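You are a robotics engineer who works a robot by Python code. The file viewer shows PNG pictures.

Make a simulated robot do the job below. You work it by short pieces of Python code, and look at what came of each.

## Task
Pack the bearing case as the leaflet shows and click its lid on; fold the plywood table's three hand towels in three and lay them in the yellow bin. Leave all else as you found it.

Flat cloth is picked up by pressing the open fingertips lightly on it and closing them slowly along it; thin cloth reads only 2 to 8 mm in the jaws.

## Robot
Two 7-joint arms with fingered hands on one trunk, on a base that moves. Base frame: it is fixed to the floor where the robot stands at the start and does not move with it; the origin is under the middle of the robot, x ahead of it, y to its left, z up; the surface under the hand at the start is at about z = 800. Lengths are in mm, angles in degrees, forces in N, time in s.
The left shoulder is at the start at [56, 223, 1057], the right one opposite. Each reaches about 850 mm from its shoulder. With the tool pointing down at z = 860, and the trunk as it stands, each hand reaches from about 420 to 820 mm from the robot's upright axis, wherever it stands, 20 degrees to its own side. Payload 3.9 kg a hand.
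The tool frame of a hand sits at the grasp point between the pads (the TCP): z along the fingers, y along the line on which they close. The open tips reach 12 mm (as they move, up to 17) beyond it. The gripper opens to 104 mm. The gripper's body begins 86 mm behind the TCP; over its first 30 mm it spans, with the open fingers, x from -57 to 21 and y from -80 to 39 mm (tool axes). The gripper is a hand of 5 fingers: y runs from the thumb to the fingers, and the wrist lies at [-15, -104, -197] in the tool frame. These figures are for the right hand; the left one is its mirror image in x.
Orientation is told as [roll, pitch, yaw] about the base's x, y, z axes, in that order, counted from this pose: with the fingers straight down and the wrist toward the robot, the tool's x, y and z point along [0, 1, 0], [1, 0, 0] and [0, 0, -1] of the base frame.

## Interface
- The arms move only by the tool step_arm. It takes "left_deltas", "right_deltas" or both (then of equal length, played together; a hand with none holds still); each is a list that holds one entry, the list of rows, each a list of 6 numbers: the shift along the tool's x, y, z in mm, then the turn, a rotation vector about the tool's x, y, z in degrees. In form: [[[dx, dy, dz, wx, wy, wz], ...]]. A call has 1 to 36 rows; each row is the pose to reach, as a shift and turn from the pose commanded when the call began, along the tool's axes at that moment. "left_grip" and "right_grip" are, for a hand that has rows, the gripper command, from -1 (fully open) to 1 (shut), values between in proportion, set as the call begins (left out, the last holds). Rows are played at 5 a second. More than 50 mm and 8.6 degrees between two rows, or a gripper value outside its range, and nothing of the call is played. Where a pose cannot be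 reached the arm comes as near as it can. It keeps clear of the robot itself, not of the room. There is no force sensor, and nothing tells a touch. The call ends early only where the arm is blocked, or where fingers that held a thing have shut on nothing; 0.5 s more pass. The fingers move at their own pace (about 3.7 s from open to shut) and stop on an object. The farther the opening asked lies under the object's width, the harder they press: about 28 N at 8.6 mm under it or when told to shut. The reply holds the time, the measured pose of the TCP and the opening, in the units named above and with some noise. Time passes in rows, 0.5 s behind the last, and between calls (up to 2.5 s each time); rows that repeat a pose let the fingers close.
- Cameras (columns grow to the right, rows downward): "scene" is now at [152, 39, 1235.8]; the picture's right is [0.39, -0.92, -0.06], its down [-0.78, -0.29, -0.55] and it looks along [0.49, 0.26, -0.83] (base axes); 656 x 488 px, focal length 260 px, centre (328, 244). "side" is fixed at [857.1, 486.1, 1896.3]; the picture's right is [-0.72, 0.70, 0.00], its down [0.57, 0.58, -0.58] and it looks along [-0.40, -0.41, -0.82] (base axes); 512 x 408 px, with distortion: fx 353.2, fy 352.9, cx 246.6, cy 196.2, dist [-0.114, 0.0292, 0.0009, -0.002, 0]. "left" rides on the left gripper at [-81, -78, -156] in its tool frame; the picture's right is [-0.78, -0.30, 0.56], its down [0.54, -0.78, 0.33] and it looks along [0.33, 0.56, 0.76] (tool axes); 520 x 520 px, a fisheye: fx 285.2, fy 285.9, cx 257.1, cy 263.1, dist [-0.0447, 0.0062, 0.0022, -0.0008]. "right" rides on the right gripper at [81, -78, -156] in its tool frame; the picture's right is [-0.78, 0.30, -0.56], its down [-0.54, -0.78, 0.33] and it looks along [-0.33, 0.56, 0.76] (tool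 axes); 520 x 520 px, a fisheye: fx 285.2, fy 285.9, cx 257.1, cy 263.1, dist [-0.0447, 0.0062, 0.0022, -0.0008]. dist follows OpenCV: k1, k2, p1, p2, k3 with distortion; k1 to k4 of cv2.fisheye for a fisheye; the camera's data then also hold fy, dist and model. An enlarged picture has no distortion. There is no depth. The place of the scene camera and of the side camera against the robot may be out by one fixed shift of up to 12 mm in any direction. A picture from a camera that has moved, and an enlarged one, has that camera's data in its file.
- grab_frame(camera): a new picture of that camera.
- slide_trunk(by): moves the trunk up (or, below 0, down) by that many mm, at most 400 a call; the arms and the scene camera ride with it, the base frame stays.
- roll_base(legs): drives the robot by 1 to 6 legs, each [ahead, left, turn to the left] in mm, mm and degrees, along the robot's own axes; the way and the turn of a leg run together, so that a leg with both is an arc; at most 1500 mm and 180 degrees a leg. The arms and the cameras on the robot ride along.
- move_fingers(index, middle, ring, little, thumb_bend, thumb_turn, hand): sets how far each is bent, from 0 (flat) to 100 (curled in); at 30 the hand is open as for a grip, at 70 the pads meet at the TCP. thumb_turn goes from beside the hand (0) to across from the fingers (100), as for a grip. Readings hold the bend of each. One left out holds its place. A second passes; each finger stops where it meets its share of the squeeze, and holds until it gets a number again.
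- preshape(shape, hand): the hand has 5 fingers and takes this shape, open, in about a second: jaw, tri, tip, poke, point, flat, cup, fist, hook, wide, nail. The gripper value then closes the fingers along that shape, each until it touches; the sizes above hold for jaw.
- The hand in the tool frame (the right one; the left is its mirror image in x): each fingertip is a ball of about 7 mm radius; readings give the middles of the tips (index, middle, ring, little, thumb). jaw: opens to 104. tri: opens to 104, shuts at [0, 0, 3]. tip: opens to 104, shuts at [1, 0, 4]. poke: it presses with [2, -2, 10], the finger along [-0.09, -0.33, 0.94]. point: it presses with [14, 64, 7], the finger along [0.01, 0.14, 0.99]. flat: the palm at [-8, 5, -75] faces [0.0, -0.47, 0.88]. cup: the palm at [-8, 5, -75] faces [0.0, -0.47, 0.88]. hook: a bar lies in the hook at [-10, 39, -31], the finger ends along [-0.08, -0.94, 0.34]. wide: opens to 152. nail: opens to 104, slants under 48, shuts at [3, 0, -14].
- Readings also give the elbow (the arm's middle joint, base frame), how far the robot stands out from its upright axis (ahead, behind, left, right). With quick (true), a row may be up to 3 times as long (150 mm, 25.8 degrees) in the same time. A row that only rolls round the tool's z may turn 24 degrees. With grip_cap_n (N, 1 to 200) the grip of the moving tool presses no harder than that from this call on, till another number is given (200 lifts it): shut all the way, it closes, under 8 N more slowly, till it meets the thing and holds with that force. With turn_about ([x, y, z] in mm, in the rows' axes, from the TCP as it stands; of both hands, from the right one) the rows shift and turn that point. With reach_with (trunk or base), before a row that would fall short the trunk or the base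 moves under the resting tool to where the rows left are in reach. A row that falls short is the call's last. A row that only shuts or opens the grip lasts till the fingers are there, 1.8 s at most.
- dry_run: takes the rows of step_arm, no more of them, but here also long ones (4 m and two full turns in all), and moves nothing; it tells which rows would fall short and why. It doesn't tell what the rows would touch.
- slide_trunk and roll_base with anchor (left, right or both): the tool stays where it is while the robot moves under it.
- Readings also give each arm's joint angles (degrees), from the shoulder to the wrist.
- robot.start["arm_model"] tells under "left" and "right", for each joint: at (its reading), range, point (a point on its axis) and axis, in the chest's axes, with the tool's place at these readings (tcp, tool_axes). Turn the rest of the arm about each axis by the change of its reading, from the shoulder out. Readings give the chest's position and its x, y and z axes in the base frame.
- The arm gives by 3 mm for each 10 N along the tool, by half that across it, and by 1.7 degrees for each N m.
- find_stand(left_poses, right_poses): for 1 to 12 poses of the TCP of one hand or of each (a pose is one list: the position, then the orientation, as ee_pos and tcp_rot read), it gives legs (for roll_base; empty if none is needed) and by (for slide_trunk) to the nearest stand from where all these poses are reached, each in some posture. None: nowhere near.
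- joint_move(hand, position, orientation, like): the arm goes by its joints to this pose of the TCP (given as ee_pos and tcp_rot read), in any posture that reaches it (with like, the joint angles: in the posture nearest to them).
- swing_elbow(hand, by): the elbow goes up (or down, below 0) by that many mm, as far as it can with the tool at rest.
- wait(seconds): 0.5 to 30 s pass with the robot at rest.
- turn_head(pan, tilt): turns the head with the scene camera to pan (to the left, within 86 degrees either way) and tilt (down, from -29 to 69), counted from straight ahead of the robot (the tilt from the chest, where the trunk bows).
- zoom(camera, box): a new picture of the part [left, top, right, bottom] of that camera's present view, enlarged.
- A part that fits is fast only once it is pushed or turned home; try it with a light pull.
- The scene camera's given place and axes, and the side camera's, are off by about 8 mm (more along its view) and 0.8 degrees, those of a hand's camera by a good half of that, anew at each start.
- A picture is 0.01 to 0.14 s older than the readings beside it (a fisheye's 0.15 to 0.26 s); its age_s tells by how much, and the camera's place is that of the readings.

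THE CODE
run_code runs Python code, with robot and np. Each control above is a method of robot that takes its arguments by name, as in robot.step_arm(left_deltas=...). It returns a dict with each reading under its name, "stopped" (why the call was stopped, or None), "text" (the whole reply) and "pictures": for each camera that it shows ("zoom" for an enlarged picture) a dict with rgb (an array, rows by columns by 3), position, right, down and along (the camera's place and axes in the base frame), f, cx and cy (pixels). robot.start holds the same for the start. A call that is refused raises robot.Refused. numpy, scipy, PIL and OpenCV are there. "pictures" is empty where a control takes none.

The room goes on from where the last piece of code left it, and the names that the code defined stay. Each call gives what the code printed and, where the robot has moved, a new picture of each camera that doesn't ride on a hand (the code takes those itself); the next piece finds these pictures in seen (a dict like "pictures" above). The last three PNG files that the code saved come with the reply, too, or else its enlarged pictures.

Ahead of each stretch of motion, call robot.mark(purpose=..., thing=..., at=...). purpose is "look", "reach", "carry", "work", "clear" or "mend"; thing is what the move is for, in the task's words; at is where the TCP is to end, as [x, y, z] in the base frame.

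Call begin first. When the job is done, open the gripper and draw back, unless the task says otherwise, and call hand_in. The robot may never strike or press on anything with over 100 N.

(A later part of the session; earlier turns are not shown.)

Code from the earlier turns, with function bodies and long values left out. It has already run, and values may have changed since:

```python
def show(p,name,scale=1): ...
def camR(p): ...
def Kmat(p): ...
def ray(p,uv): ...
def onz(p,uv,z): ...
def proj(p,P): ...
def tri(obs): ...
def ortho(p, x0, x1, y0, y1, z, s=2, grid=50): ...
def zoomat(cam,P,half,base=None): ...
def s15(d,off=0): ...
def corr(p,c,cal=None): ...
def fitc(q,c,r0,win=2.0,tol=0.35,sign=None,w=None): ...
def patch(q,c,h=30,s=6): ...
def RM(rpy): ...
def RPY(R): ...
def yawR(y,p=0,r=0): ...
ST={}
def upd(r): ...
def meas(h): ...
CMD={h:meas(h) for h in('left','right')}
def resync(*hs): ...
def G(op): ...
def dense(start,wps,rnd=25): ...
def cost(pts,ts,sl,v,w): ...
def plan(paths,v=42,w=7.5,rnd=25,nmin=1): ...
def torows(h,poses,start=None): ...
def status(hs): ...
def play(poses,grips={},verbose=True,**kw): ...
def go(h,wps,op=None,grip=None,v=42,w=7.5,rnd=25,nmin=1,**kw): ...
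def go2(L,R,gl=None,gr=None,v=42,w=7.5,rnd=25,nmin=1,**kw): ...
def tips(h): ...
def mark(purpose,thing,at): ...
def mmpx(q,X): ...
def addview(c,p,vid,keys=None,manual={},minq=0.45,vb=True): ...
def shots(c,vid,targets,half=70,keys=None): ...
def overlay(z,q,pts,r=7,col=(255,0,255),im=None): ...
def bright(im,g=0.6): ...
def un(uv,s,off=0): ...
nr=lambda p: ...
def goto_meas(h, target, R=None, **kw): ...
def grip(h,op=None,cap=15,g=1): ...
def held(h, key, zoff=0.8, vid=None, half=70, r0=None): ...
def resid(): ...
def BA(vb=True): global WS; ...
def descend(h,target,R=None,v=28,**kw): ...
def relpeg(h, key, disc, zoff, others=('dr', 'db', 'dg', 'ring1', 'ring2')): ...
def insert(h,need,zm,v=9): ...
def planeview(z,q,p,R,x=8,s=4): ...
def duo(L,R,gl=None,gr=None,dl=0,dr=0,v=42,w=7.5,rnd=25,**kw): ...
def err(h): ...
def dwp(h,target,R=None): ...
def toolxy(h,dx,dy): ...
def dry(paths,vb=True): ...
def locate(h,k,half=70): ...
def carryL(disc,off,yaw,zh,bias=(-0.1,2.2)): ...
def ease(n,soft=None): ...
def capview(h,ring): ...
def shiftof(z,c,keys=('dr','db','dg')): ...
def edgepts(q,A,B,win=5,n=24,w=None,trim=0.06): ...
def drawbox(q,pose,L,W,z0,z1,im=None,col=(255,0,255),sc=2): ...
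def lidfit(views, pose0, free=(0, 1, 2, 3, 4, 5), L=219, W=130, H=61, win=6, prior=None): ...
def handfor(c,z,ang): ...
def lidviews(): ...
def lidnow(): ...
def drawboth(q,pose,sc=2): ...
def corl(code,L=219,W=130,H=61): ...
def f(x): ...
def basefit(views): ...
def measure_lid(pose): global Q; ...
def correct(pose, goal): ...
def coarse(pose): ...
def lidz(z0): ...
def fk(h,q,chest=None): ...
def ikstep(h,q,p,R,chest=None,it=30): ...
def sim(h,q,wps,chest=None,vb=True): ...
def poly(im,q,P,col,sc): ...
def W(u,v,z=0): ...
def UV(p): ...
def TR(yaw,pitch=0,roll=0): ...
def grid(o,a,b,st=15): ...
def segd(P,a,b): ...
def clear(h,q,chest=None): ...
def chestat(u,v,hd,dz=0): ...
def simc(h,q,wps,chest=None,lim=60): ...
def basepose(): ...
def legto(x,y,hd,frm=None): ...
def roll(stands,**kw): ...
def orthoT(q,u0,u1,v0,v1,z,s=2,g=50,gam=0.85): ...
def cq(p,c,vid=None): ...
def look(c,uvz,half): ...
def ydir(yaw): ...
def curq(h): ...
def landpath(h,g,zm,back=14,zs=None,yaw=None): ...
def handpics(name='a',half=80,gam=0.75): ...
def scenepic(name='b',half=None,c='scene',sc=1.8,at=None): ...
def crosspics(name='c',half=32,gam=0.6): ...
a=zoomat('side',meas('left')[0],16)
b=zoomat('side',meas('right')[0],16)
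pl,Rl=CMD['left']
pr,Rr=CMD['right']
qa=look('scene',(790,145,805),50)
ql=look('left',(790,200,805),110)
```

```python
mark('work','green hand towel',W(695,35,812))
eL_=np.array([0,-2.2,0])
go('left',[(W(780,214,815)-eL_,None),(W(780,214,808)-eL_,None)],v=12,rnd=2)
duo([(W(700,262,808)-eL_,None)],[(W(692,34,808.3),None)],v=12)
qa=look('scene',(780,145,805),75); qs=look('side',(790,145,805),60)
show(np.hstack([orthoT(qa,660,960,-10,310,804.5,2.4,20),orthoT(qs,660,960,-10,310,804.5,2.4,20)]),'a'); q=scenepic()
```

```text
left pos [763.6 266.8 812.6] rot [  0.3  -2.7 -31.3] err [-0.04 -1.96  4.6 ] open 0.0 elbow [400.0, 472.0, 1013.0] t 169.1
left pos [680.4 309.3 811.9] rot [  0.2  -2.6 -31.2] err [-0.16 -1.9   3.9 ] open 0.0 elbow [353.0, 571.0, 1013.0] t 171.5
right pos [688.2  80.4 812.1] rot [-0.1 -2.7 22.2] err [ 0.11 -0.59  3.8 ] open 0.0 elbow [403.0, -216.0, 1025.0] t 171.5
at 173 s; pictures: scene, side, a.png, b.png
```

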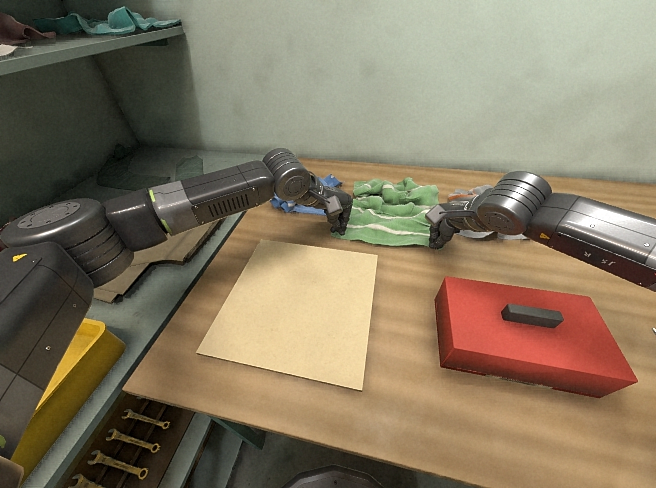

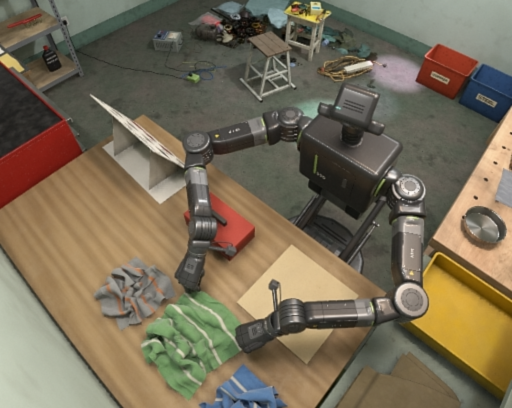

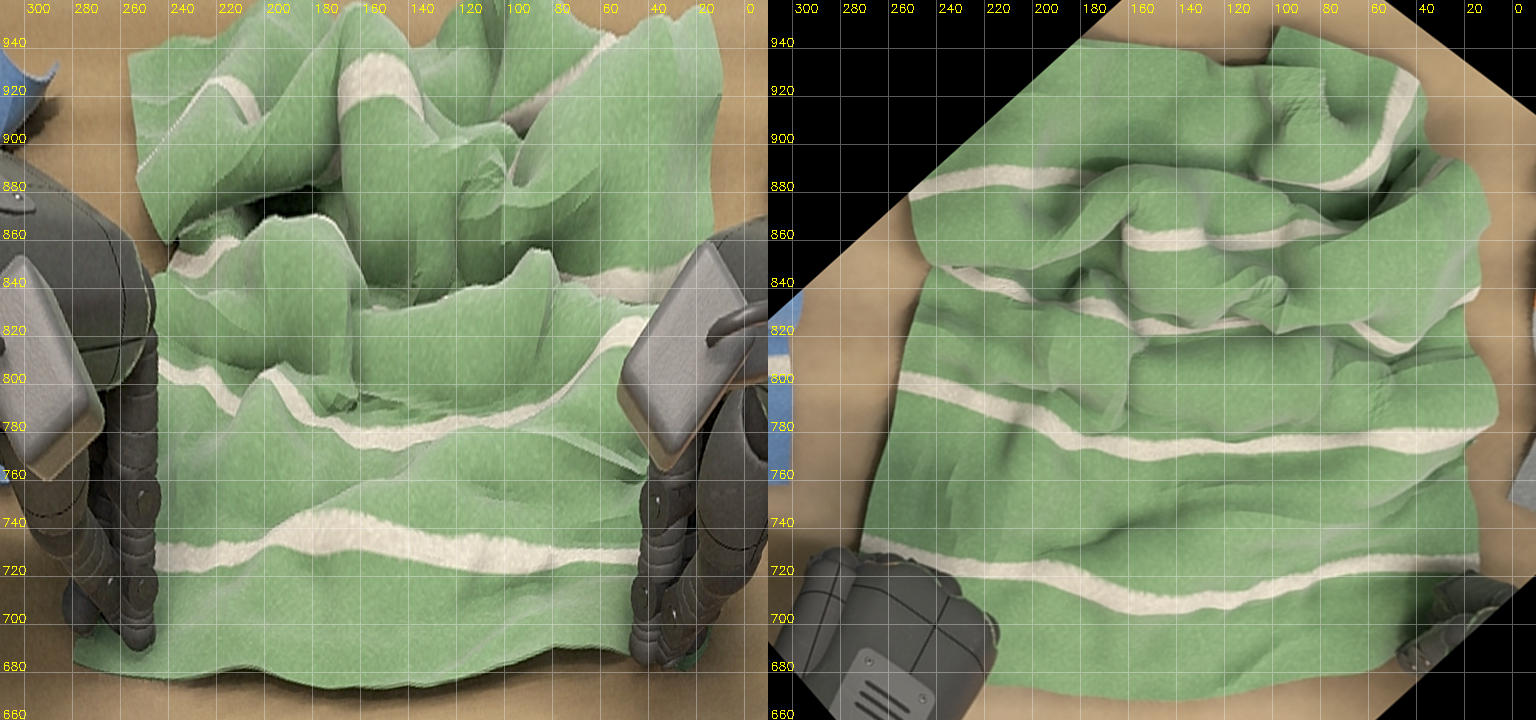

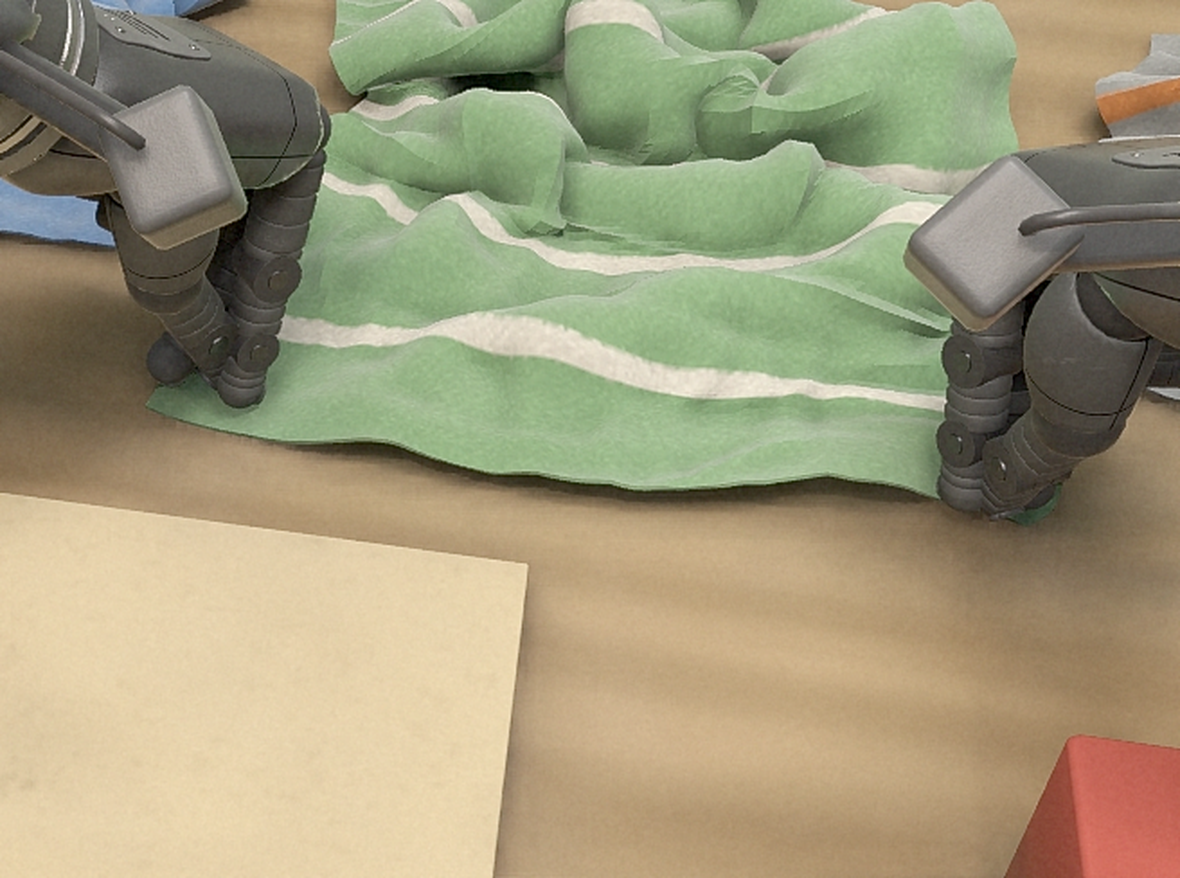

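```python
FE={'left':np.array([0,-2.0,2.0]),'right':np.array([0,-1.0,1.8])}
def pinchpose(thumb,yaw,op): return np.array(thumb,float)+(op+15)/2*ydir(yaw)
opL,opR=62,46; yL,yR=-10,3
gL=pinchpose((694,258),yL,opL); gR=pinchpose((691,41),yR,opR)
mark('reach','green hand towel',W(*gR,812))
def hop(h,g,yaw,pitch=1.0,up=22,zc=809.5):
    p=UV(CMD[h][0]); e=FE[h]*[1,1,0]
    return [(W(p[0],p[1],zc+up),None),(W(*g,zc+up)-e,TR(yaw,pitch)),(W(*g,zc)-e,None)]
Lw=hop('left',gL,yL); Rw=hop('right',gR,yR)
# lift first, so that the opening fingers do not stir the cloth
duo(Lw[:1],Rw[:1],v=20) if False else None
a=plan({'left':Lw},v=9,w=4,rnd=8,nmin=14)['left']; b=plan({'right':Rw},v=9,w=4,rnd=8,nmin=len(a))['right']; a=plan({'left':Lw},v=9,w=4,rnd=8,nmin=len(b))['left']
play({'left':a[:2],'right':b[:2]},verbose=False)
play({'left':a[2:],'right':b[2:]},{'left':G(opL),'right':G(opR)})
print(ST['left_fingertips'],ST['right_fingertips'])
handpics('a',95)
mark('work','green hand towel',W(*gR,812))
play({h:[CMD[h]]*6 for h in CMD},{'left':G(28),'right':G(18)},grip_cap_n=7)
handpics('b',95); crosspics('c',50)
```

```text
left pos [713.  300.6 813. ] rot [ 0.1 -1.3 -6.3] err [-0.13 -1.91  3.5 ] open 61.0 elbow [378.1, 529.0, 1020.0] t 177.2
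right pos [717.   92.3 813.4] rot [ 0.3 -1.2  7. ] err [ 0.11 -0.27  3.9 ] open 46.2 elbow [422.0, -175.0, 1028.0] t 177.2
[[-8.5, 37.5, 4.7], [8.1, 38.4, 3.7], [25.5, -6.9, -55.2], [36.2, -8.2, -61.8], [-0.4, -38.6, 2.9]] [[8.5, 31.5, 3.1], [-8.4, 29.8, 4.4], [-25.1, -7.1, -55.1], [-35.8, -8.2, -61.1], [0.4, -30.9, 3.3]]
left pos [713.2 300.4 812.9] rot [ 0.1 -1.3 -6.3] err [ 0.07 -2.11  3.4 ] open 18.9 elbow [378.1, 529.0, 1020.0] t 179.8
right pos [717.1  92.1 812.5] rot [ 0.3 -1.2  7. ] err [ 0.21 -0.47  3.  ] open 12.6 elbow [422.0, -175.0, 1027.0] t 179.8
at 180 s; pictures: scene, side, a.png, b.png, c.png
```

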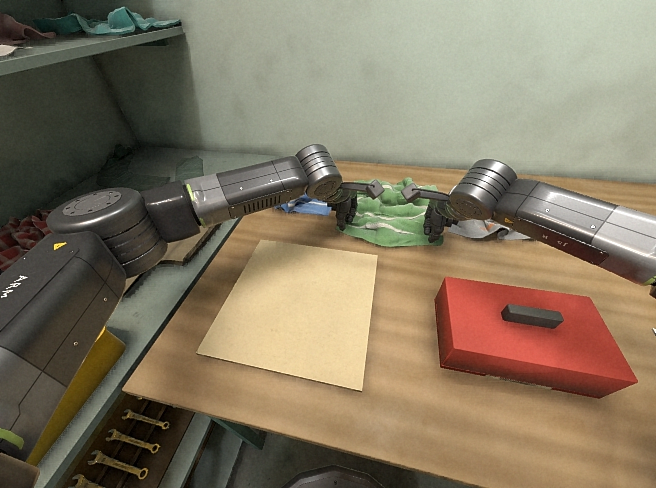

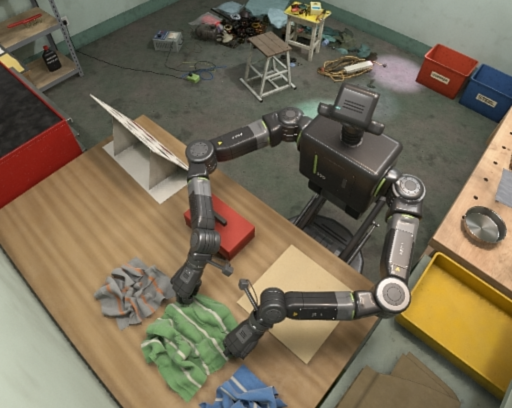

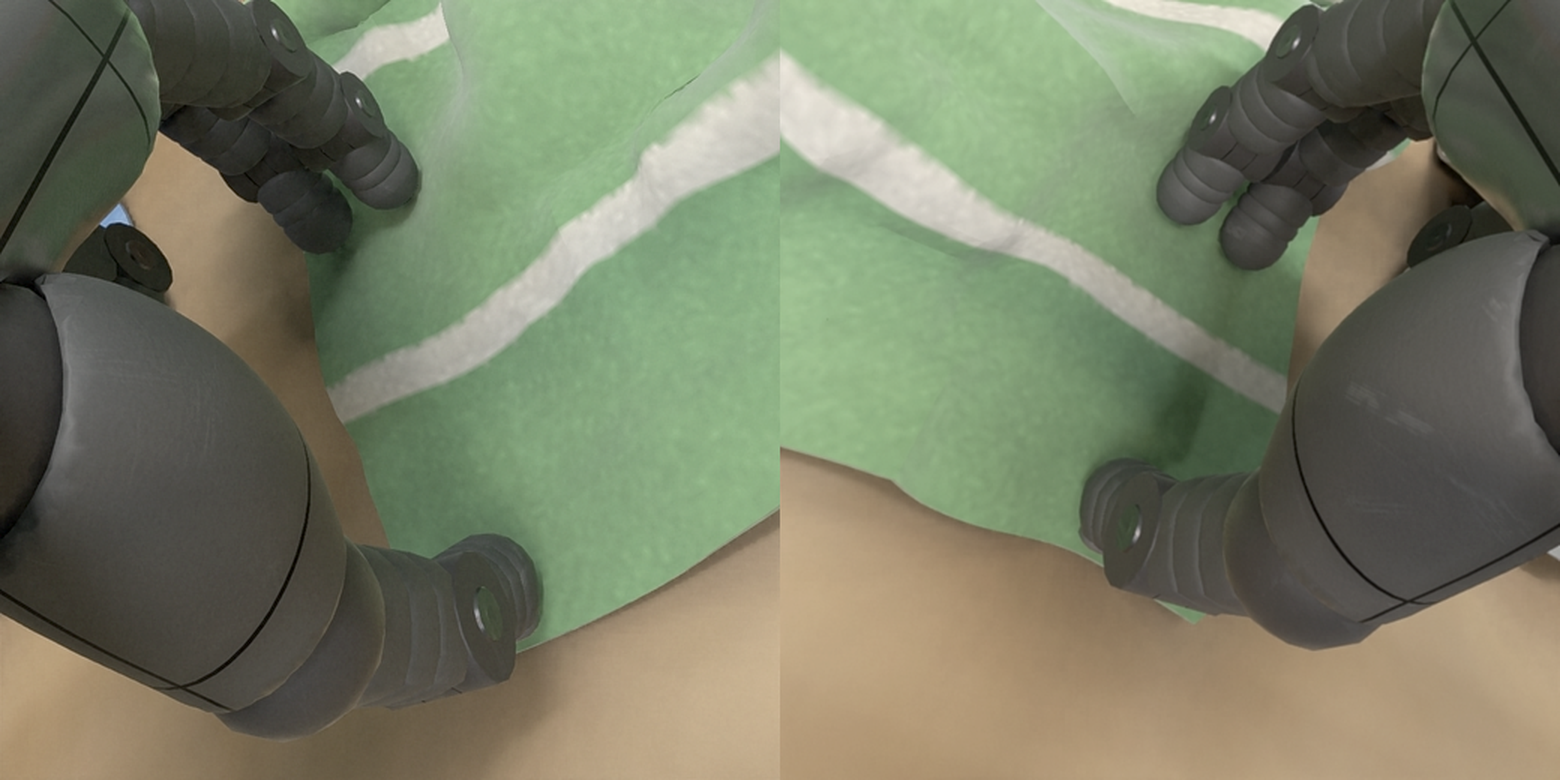

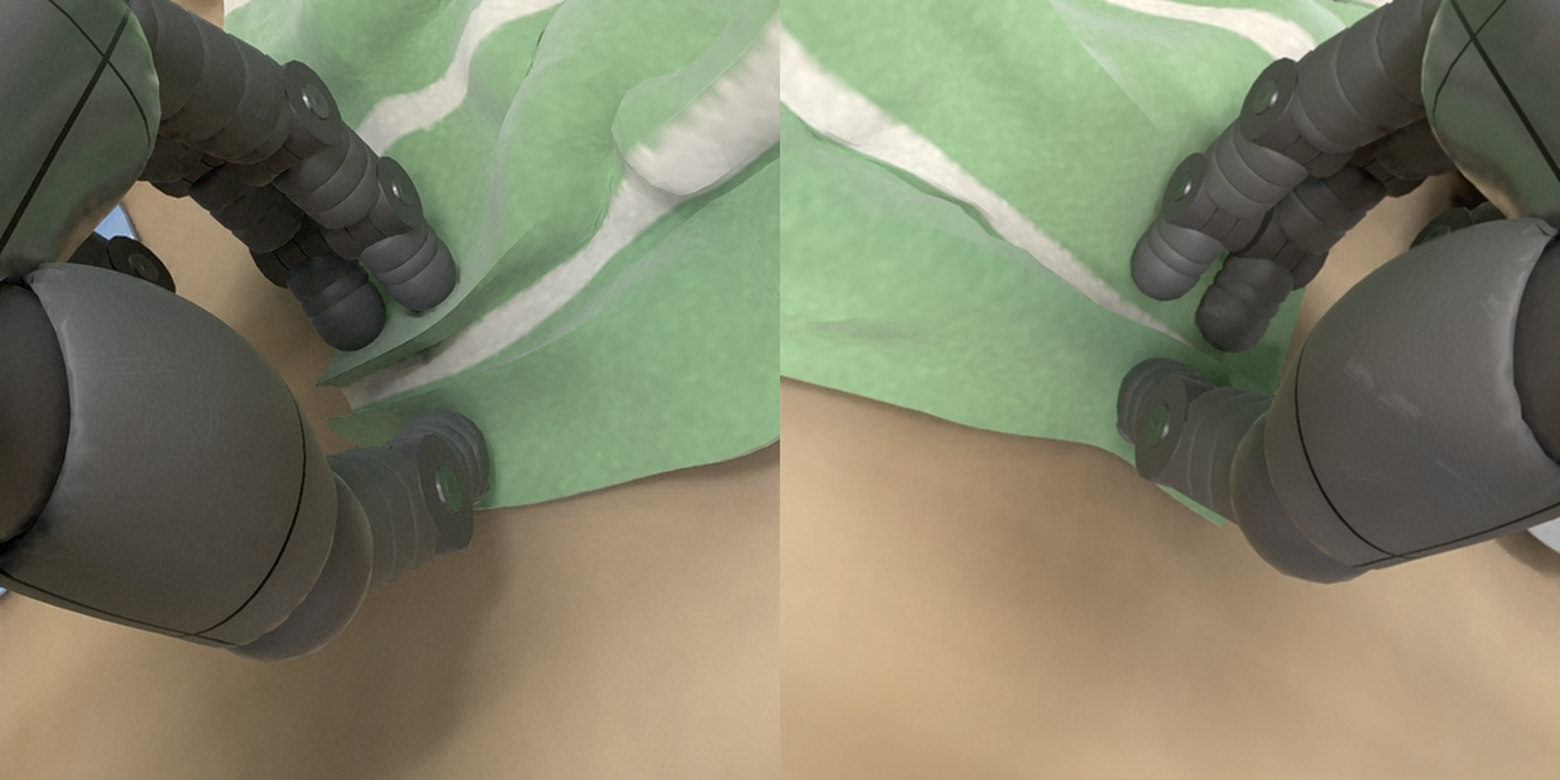

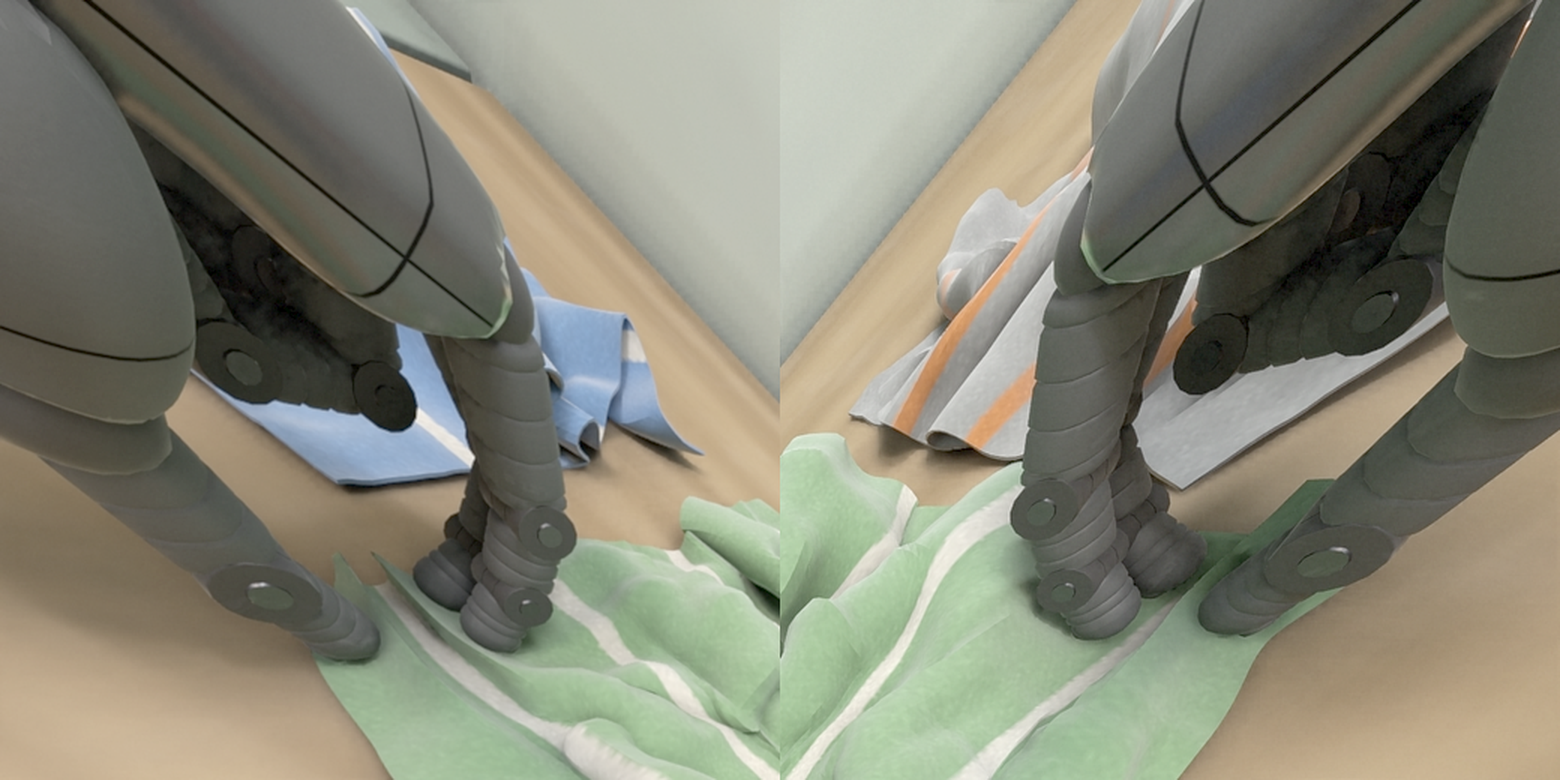

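```python
play({h:[CMD[h]] for h in CMD},{'left':1,'right':1},grip_cap_n=20)
print(ST['left_fingertips'],ST['right_fingertips'])
crosspics('a',35)
duo([(CMD['left'][0]+[0,0,35],None)],[(CMD['right'][0]+[0,0,35],None)],v=12)
print(ST['left_fingertips'],ST['right_fingertips'])
crosspics('b',45); q=scenepic('c')
```

```text
left pos [713.1 300.2 814. ] rot [ 0.1 -1.5 -6.4] err [-0.03 -2.31  4.5 ] open 10.7 elbow [378.1, 529.0, 1020.0] t 180.7
right pos [716.6  92.  811.8] rot [ 0.3 -1.2  7. ] err [-0.29 -0.57  2.3 ] open 5.9 elbow [422.0, -175.0, 1027.0] t 180.7
[[-7.8, 9.3, 2.7], [9.3, 8.3, 1.7], [25.0, -7.3, -62.4], [35.7, -6.2, -68.2], [-3.7, -4.7, -0.6]] [[8.2, 6.2, 2.7], [-10.5, 2.7, 1.4], [-24.8, -6.2, -61.5], [-35.9, -7.0, -67.9], [1.7, -5.3, 0.5]]
left pos [712.9 300.2 846.7] rot [ 0.1 -1.3 -6.3] err [-0.23 -2.31  2.2 ] open 0.7 elbow [379.0, 531.0, 1034.0] t 183.0
right pos [716.5  91.8 846.2] rot [ 0.3 -1.2  7. ] err [-0.39 -0.77  1.7 ] open 0.0 elbow [422.0, -177.0, 1044.0] t 183.0
[[-9.1, 8.8, 5.0], [7.8, 2.0, 0.7], [25.0, -4.8, -65.4], [37.8, -6.3, -70.5], [-3.8, -3.8, 0.9]] [[10.9, 6.9, 4.7], [-7.1, 3.2, 4.0], [-25.3, -3.6, -66.3], [-37.1, -5.5, -69.6], [2.5, -3.6, 0.6]]
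at 183 s; pictures: scene, side, a.png, b.png, c.png
```

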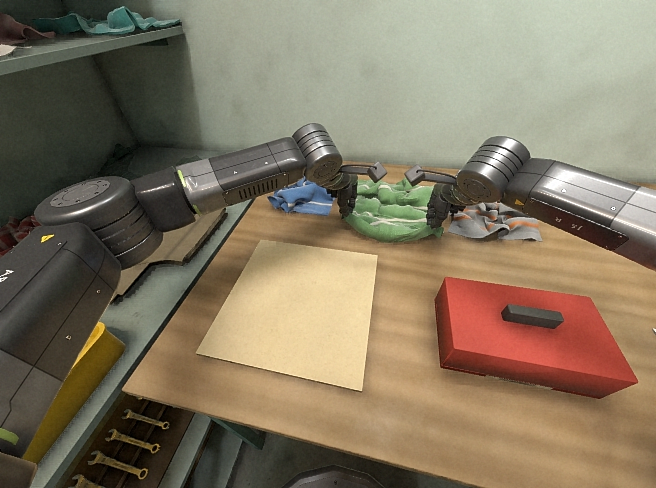

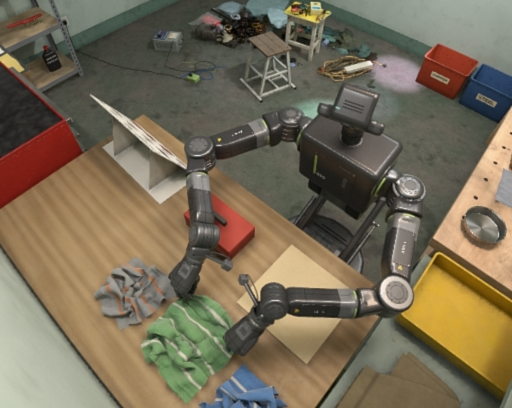

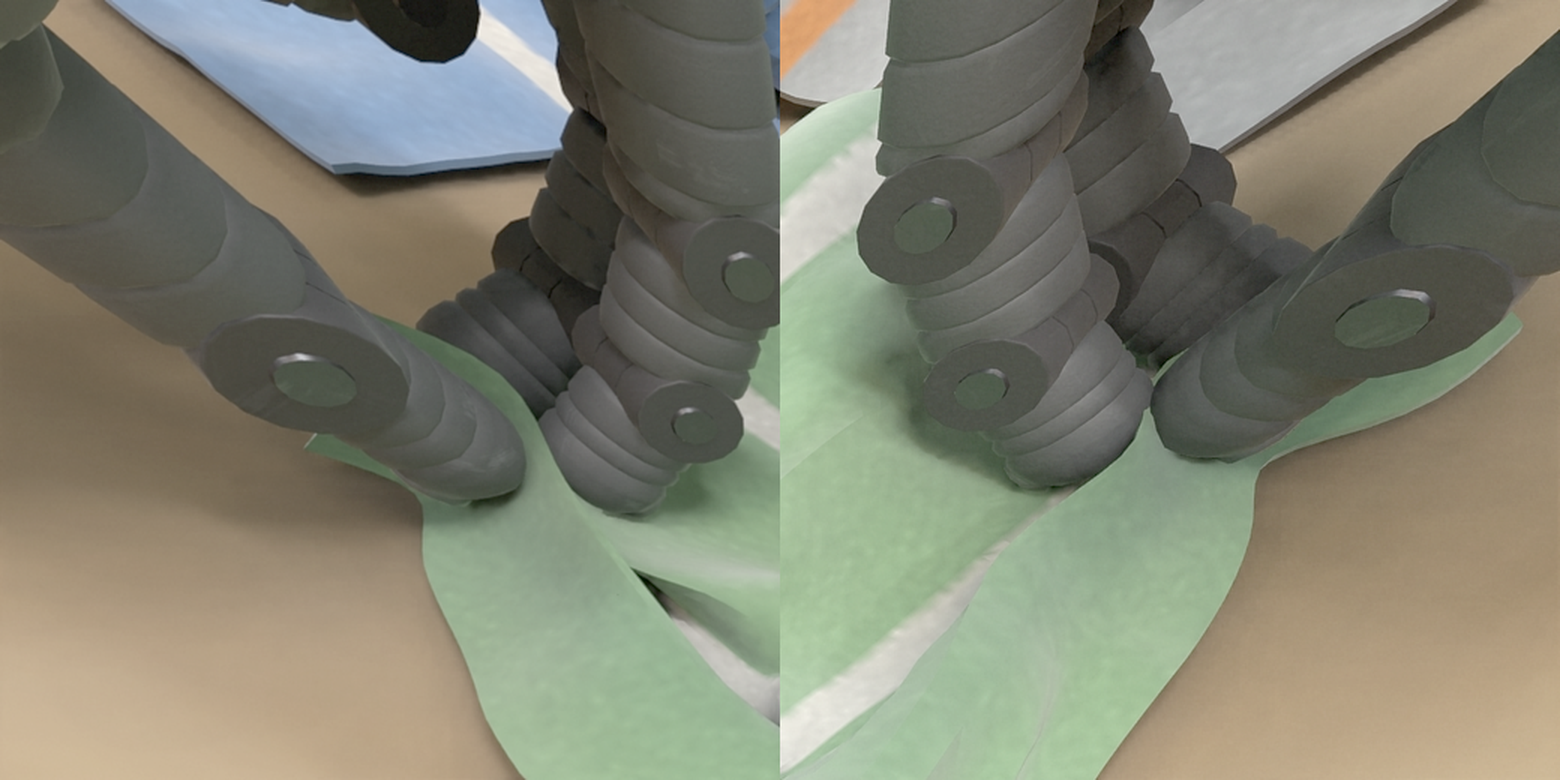

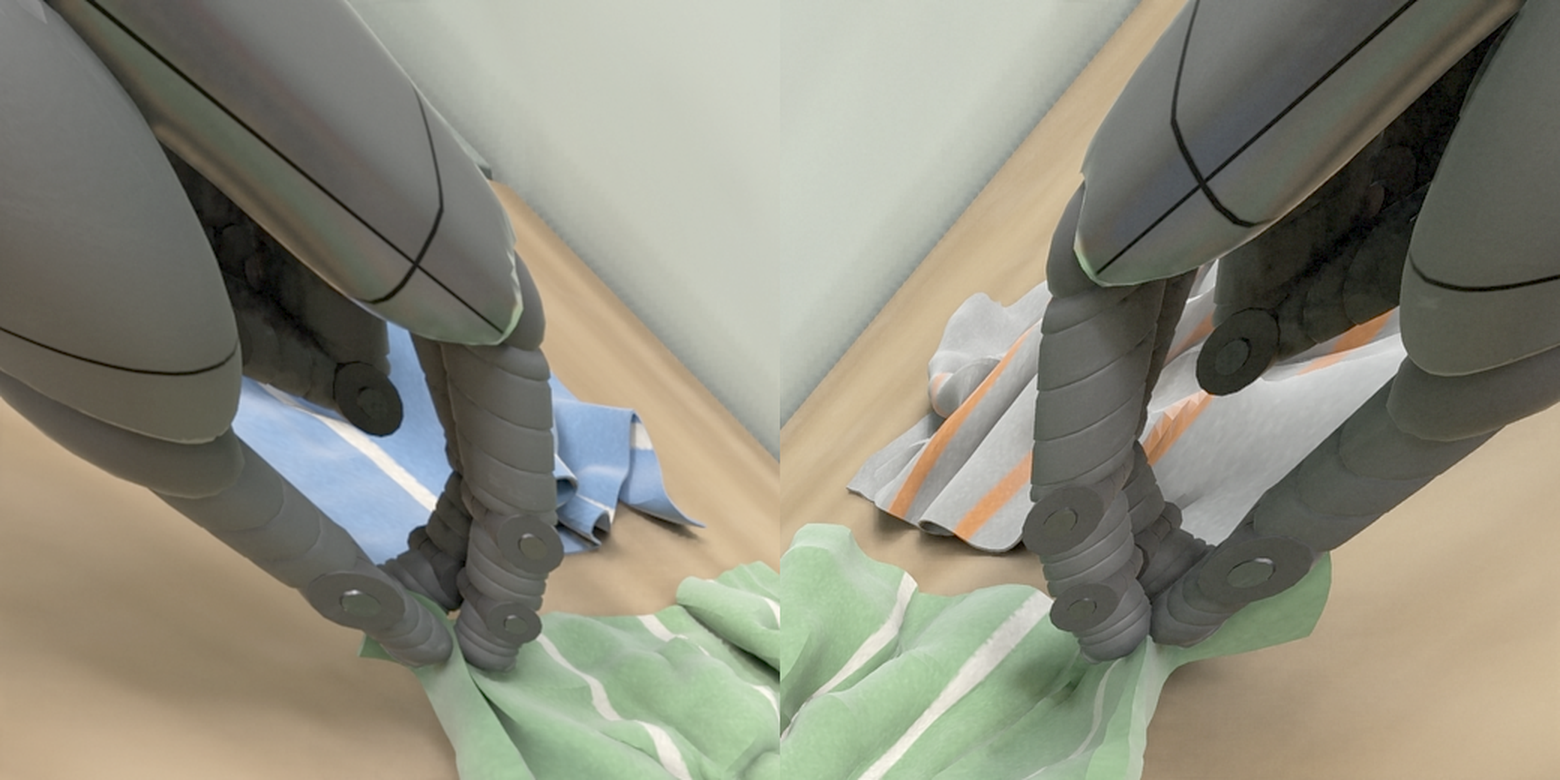

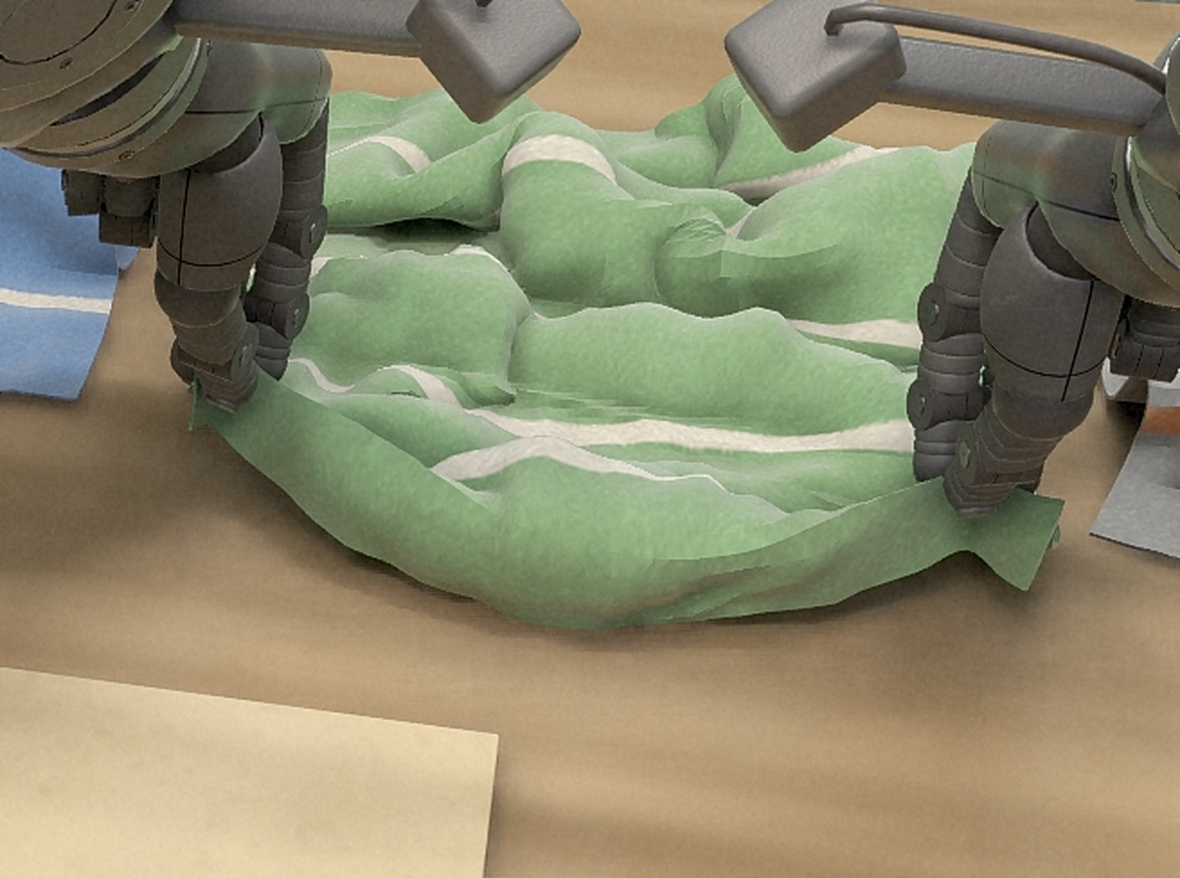

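```python
a=robot.grab_frame(camera='scene')['pictures']['scene']; b=robot.grab_frame(camera='side')['pictures']['side']
show(bright(a['rgb'],0.8),'a',1.6); show(bright(b['rgb'],0.8),'b',2)
q=scenepic('c',half=110,at=W(800,200,810))
```

```text
at 183 s; pictures: a.png, b.png, c.png
```

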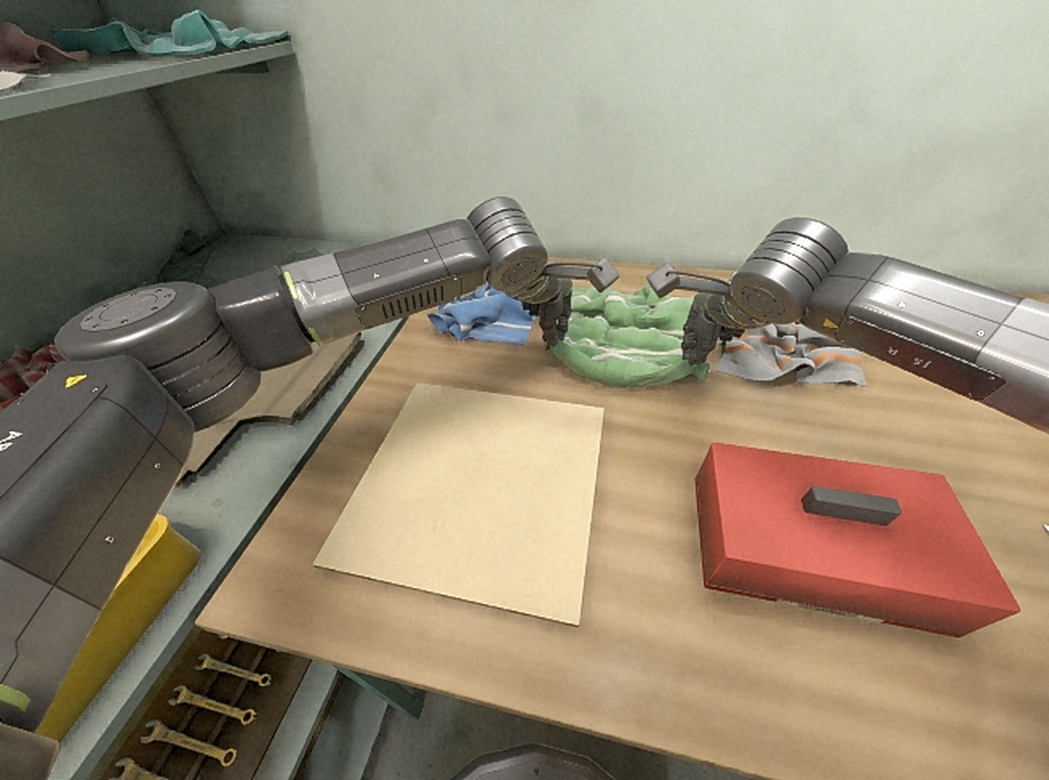

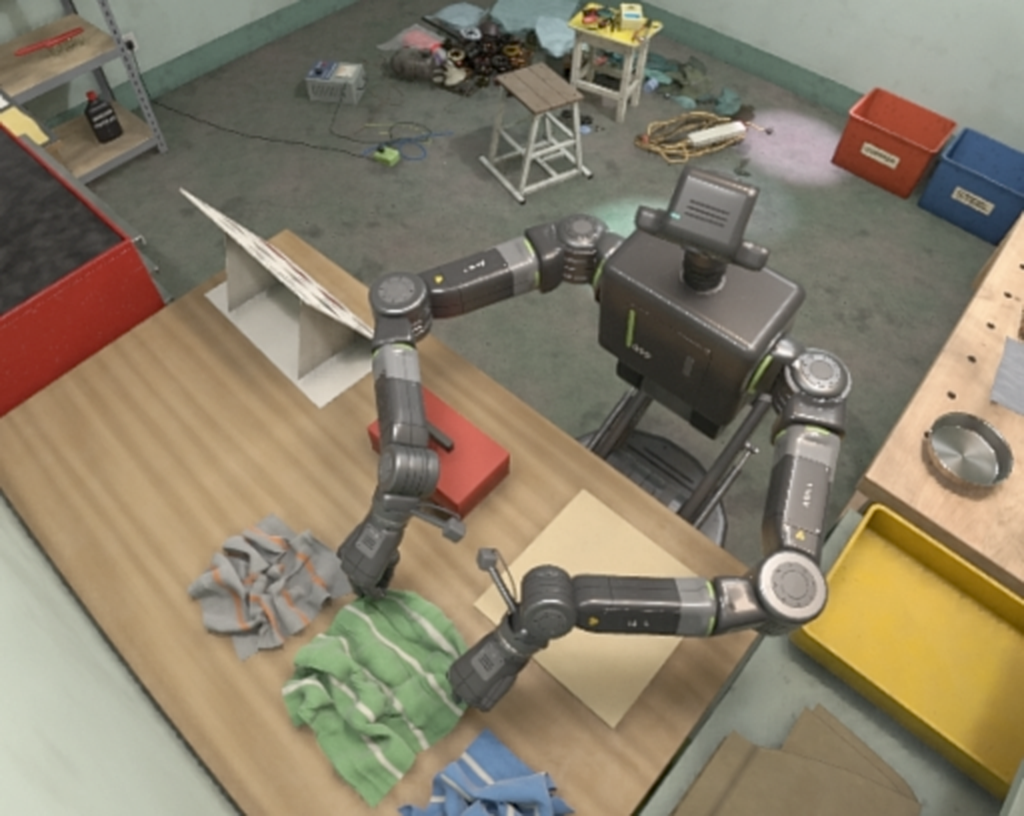

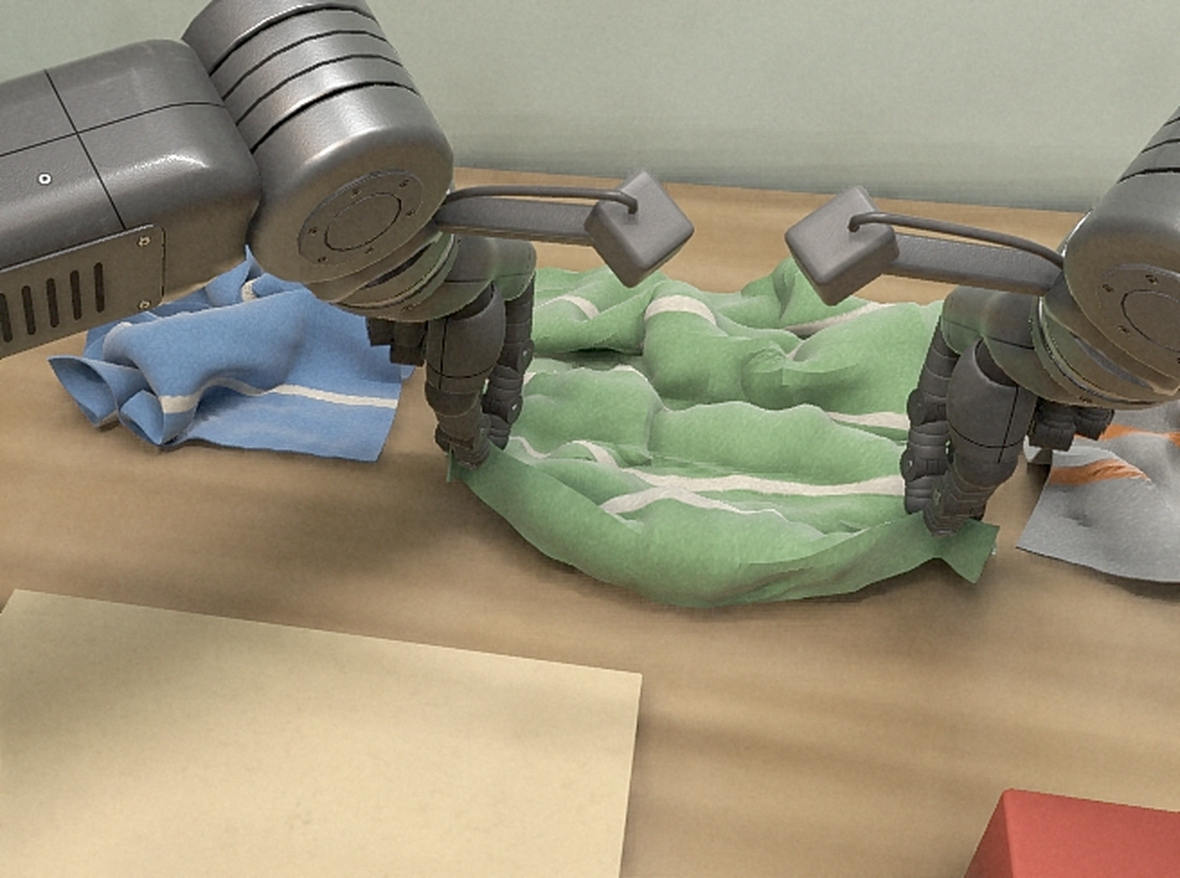

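```python
def pair(u,v,z,pitch,sep=226,yl=-5,yr=3,rot=0):
    d=np.array([-np.sin(np.radians(rot)),np.cos(np.radians(rot))])*sep/2
    return (W(u+d[0],v+d[1],z),TR(yl+rot,pitch)),(W(u-d[0],v-d[1],z),TR(yr+rot,pitch))
def pairs(lst):
    P=[pair(*a) if not isinstance(a,dict) else pair(**a) for a in lst]; return [p[0] for p in P],[p[1] for p in P]
L,R=pairs([(745,150,1000,12,216),(710,170,1160,30,222),(640,300,1190,32,224),(490,300,1030,15),(615,300,905,5),(490,300,825,1)])
simc('left',curq('left'),L,lim=120); simc('right',curq('right'),R,lim=120)
t=dry({'left':L,'right':R})
```

```text
l [ 745.  258. 1000.] err 0/0 0 elb [ 412.  509. 1098.] q [106  27 -80  80  57 -71  50] {'bin': (115, 'elbow')}
l [ 710.  281. 1160.] err 0/0 0 elb [ 380.  546. 1149.] q [117  35 -75  92  53 -73  54] {}
l [ 640.  412. 1190.] err 0/0 0 elb [ 295.  641. 1131.] q [119  57 -69 104  64 -73  43] {'shelf': (69, 'elbow')}
l [ 490.  413. 1030.] err 0/0 0 elb [ 205.  691. 1087.] q [113  77 -71 137  73 -80  56] {'shelf': (41, 'elbow')}
l [615. 413. 905.] err 0/0 0 elb [ 287.  656. 1058.] q [ 99  62 -83 112  61 -67  50] {'shelf': (44, 'elbow')}
l [490. 413. 825.] err 0/0 0 elb [ 215.  688. 1042.] q [ 90  75 -88 135  50 -66  63] {'shelf': (75, 'elbow'), 'bin': (107, 'fore')}
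r [ 745.   42. 1000.] err 0/0 0 elb [ 410. -205. 1106.] q [ 108   28  -83   80 -122   70 -127] {'leaflet': (39, 'elbow'), 'case': (107, 'elbow')}
r [ 710.   59. 1160.] err 0/0 0 elb [ 389. -213. 1165.] q [ 120   29  -79   90 -129   75 -121] {'leaflet': (60, 'elbow')}
r [ 640.  188. 1190.] err 0/0 0 elb [ 401. -122. 1209.] q [ 127   12  -78   90 -130   88 -108] {'leaflet': (99, 'elbow')}
r [ 490.  187. 1030.] err 0/0 0 elb [ 420. -126. 1162.] q [ 118   13  -78  120 -118  105  -83] {}
r [615. 187. 905.] err 0/0 0 elb [ 436. -132. 1082.] q [ 104   14  -89   97 -127   84  -99] {'leaflet': (104, 'elbow'), 'case': (119, 'elbow')}
r [490. 187. 825.] err 0/0 0 elb [ 436. -131. 1039.] q [  96   14  -94  118 -132   94  -79] {'leaflet': (97, 'elbow'), 'case': (78, 'elbow')}
every row is in reach
at 183 s; pictures: scene, side
```

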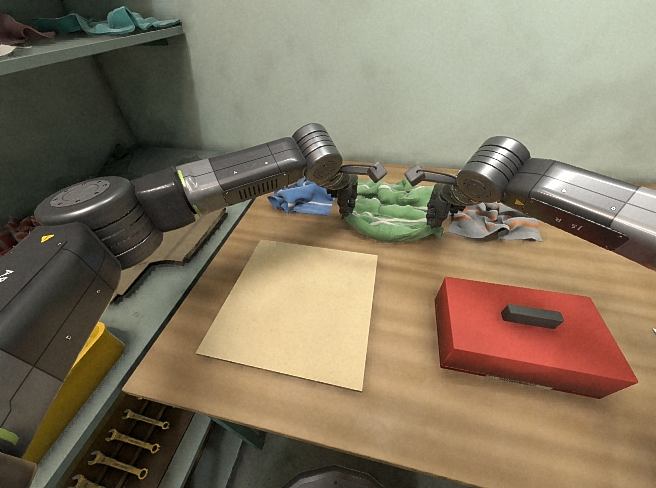

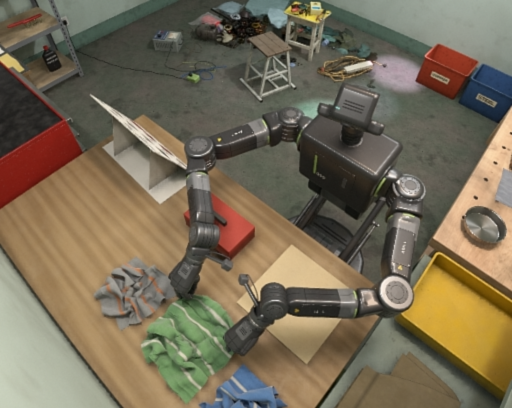

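```python
L,R=pairs([(735,160,980,12,216),(700,190,1165,30,221),(635,290,1195,32,222)])
mark('carry','green hand towel',W(635,290,1195))
r=go2(L,R,v=40,rnd=60)
def views(at,hs=150,hd=75):
    a=look('scene',at,hs); b=look('side',at,hd); show(bright(a['rgb'],0.8),'a',1.5); show(bright(b['rgb'],0.8),'b',1.8); return a,b
qa,qb=views((635,290,1020),190,95)
```

```text
left pos [ 605.3  440.6 1196.5] rot [  0.  -32.3  -1.2] err [-0.96 -2.66  1.5 ] open 0.7 elbow [254.0, 655.0, 1139.0] t 187.5
right pos [ 619.9  219.8 1196. ] rot [  0.1 -31.9   6.9] err [-1.45 -1.98  1.  ] open 0.0 elbow [402.0, -106.0, 1211.0] t 187.5
at 188 s; pictures: scene, side, a.png, b.png
```

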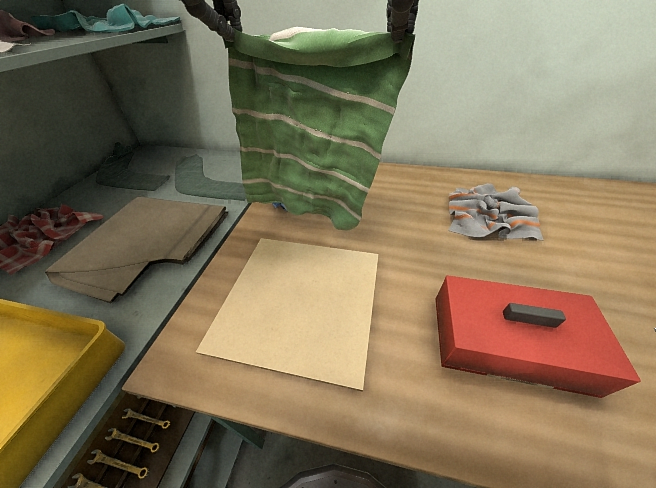

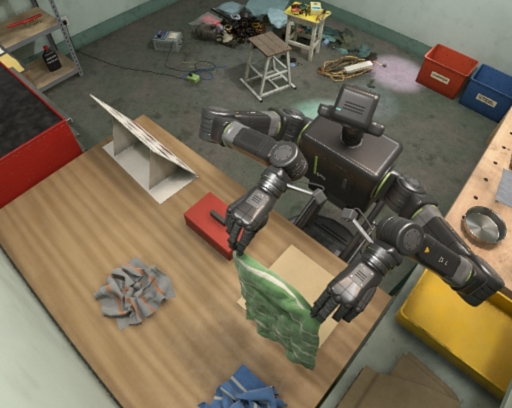

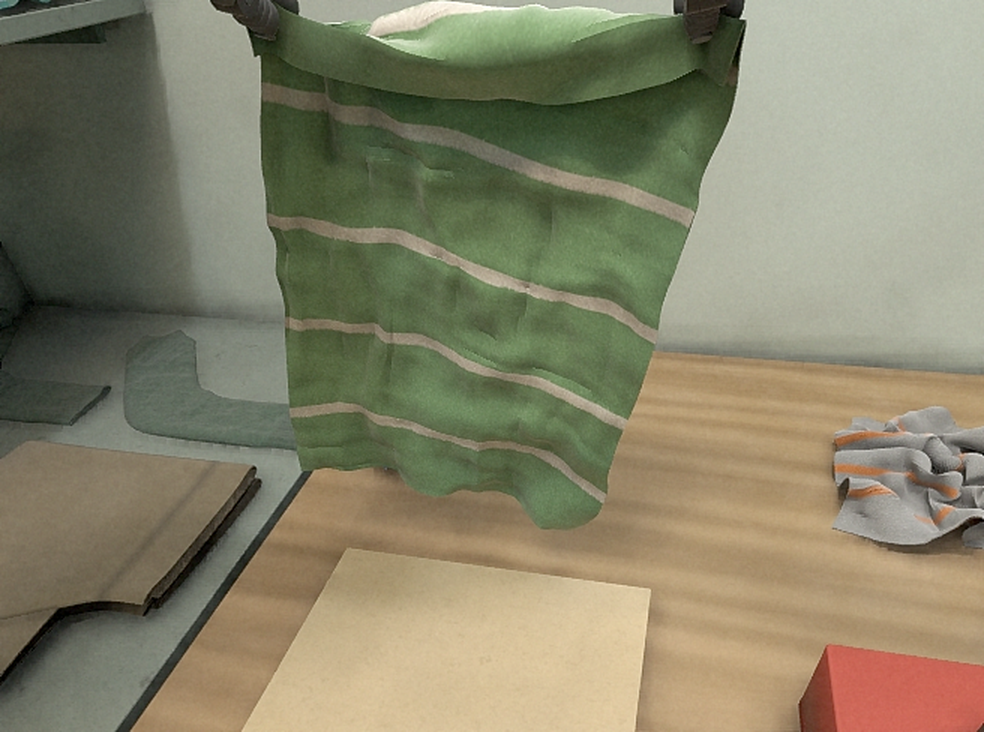

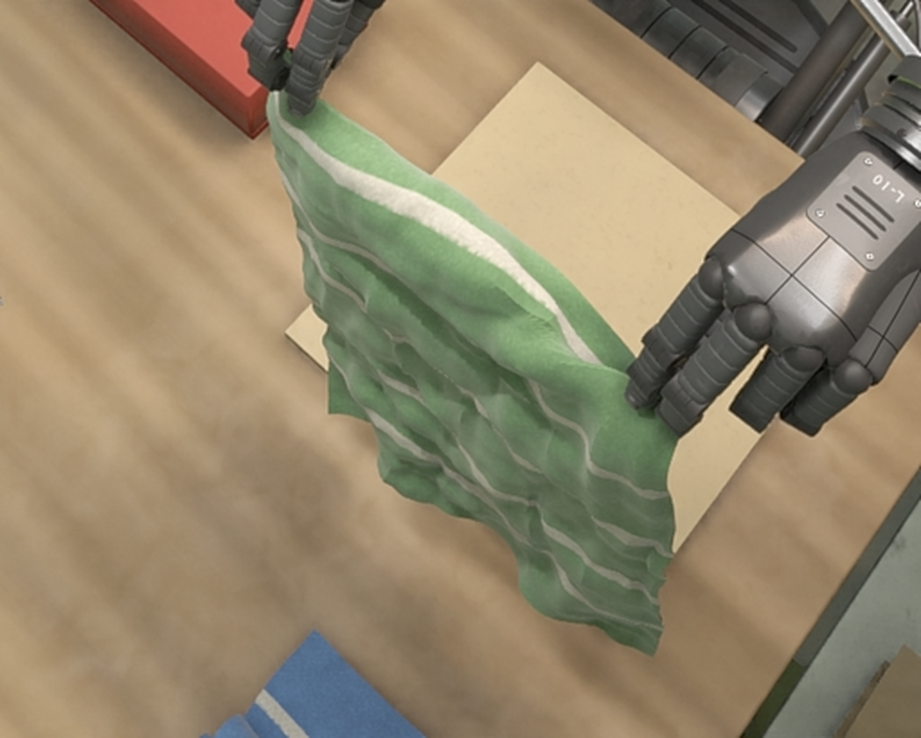

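```python
def t2(qa,pa,sa,qb,pb,sb):
    r=tri([(qa,un(pa,sa)),(qb,un(pb,sb))]) 
    return r
try:
    for pa,pb in [((261,92),(668,493)),((268,220),(671,551)),((286,324),(665,587)),((290,412),(661,623)),((303,471),(655,657))]:
        print(t2(qa,pa,1.5,qb,pb,1.8))
except Exception as e: print(e)
```

```text
(array([ 625.15,  464.71, 1158.94]), [0.3, 0.3])
(array([ 622.46,  480.82, 1089.59]), [1.2, 1.2])
(array([ 618.49,  488.13, 1019.89]), [0.4, 0.4])
(array([613.04, 500.45, 948.08]), [3.4, 3.4])
(array([614.51, 508.96, 886.83]), [2.2, 2.2])
at 188 s; pictures: none, as the robot has not moved
```

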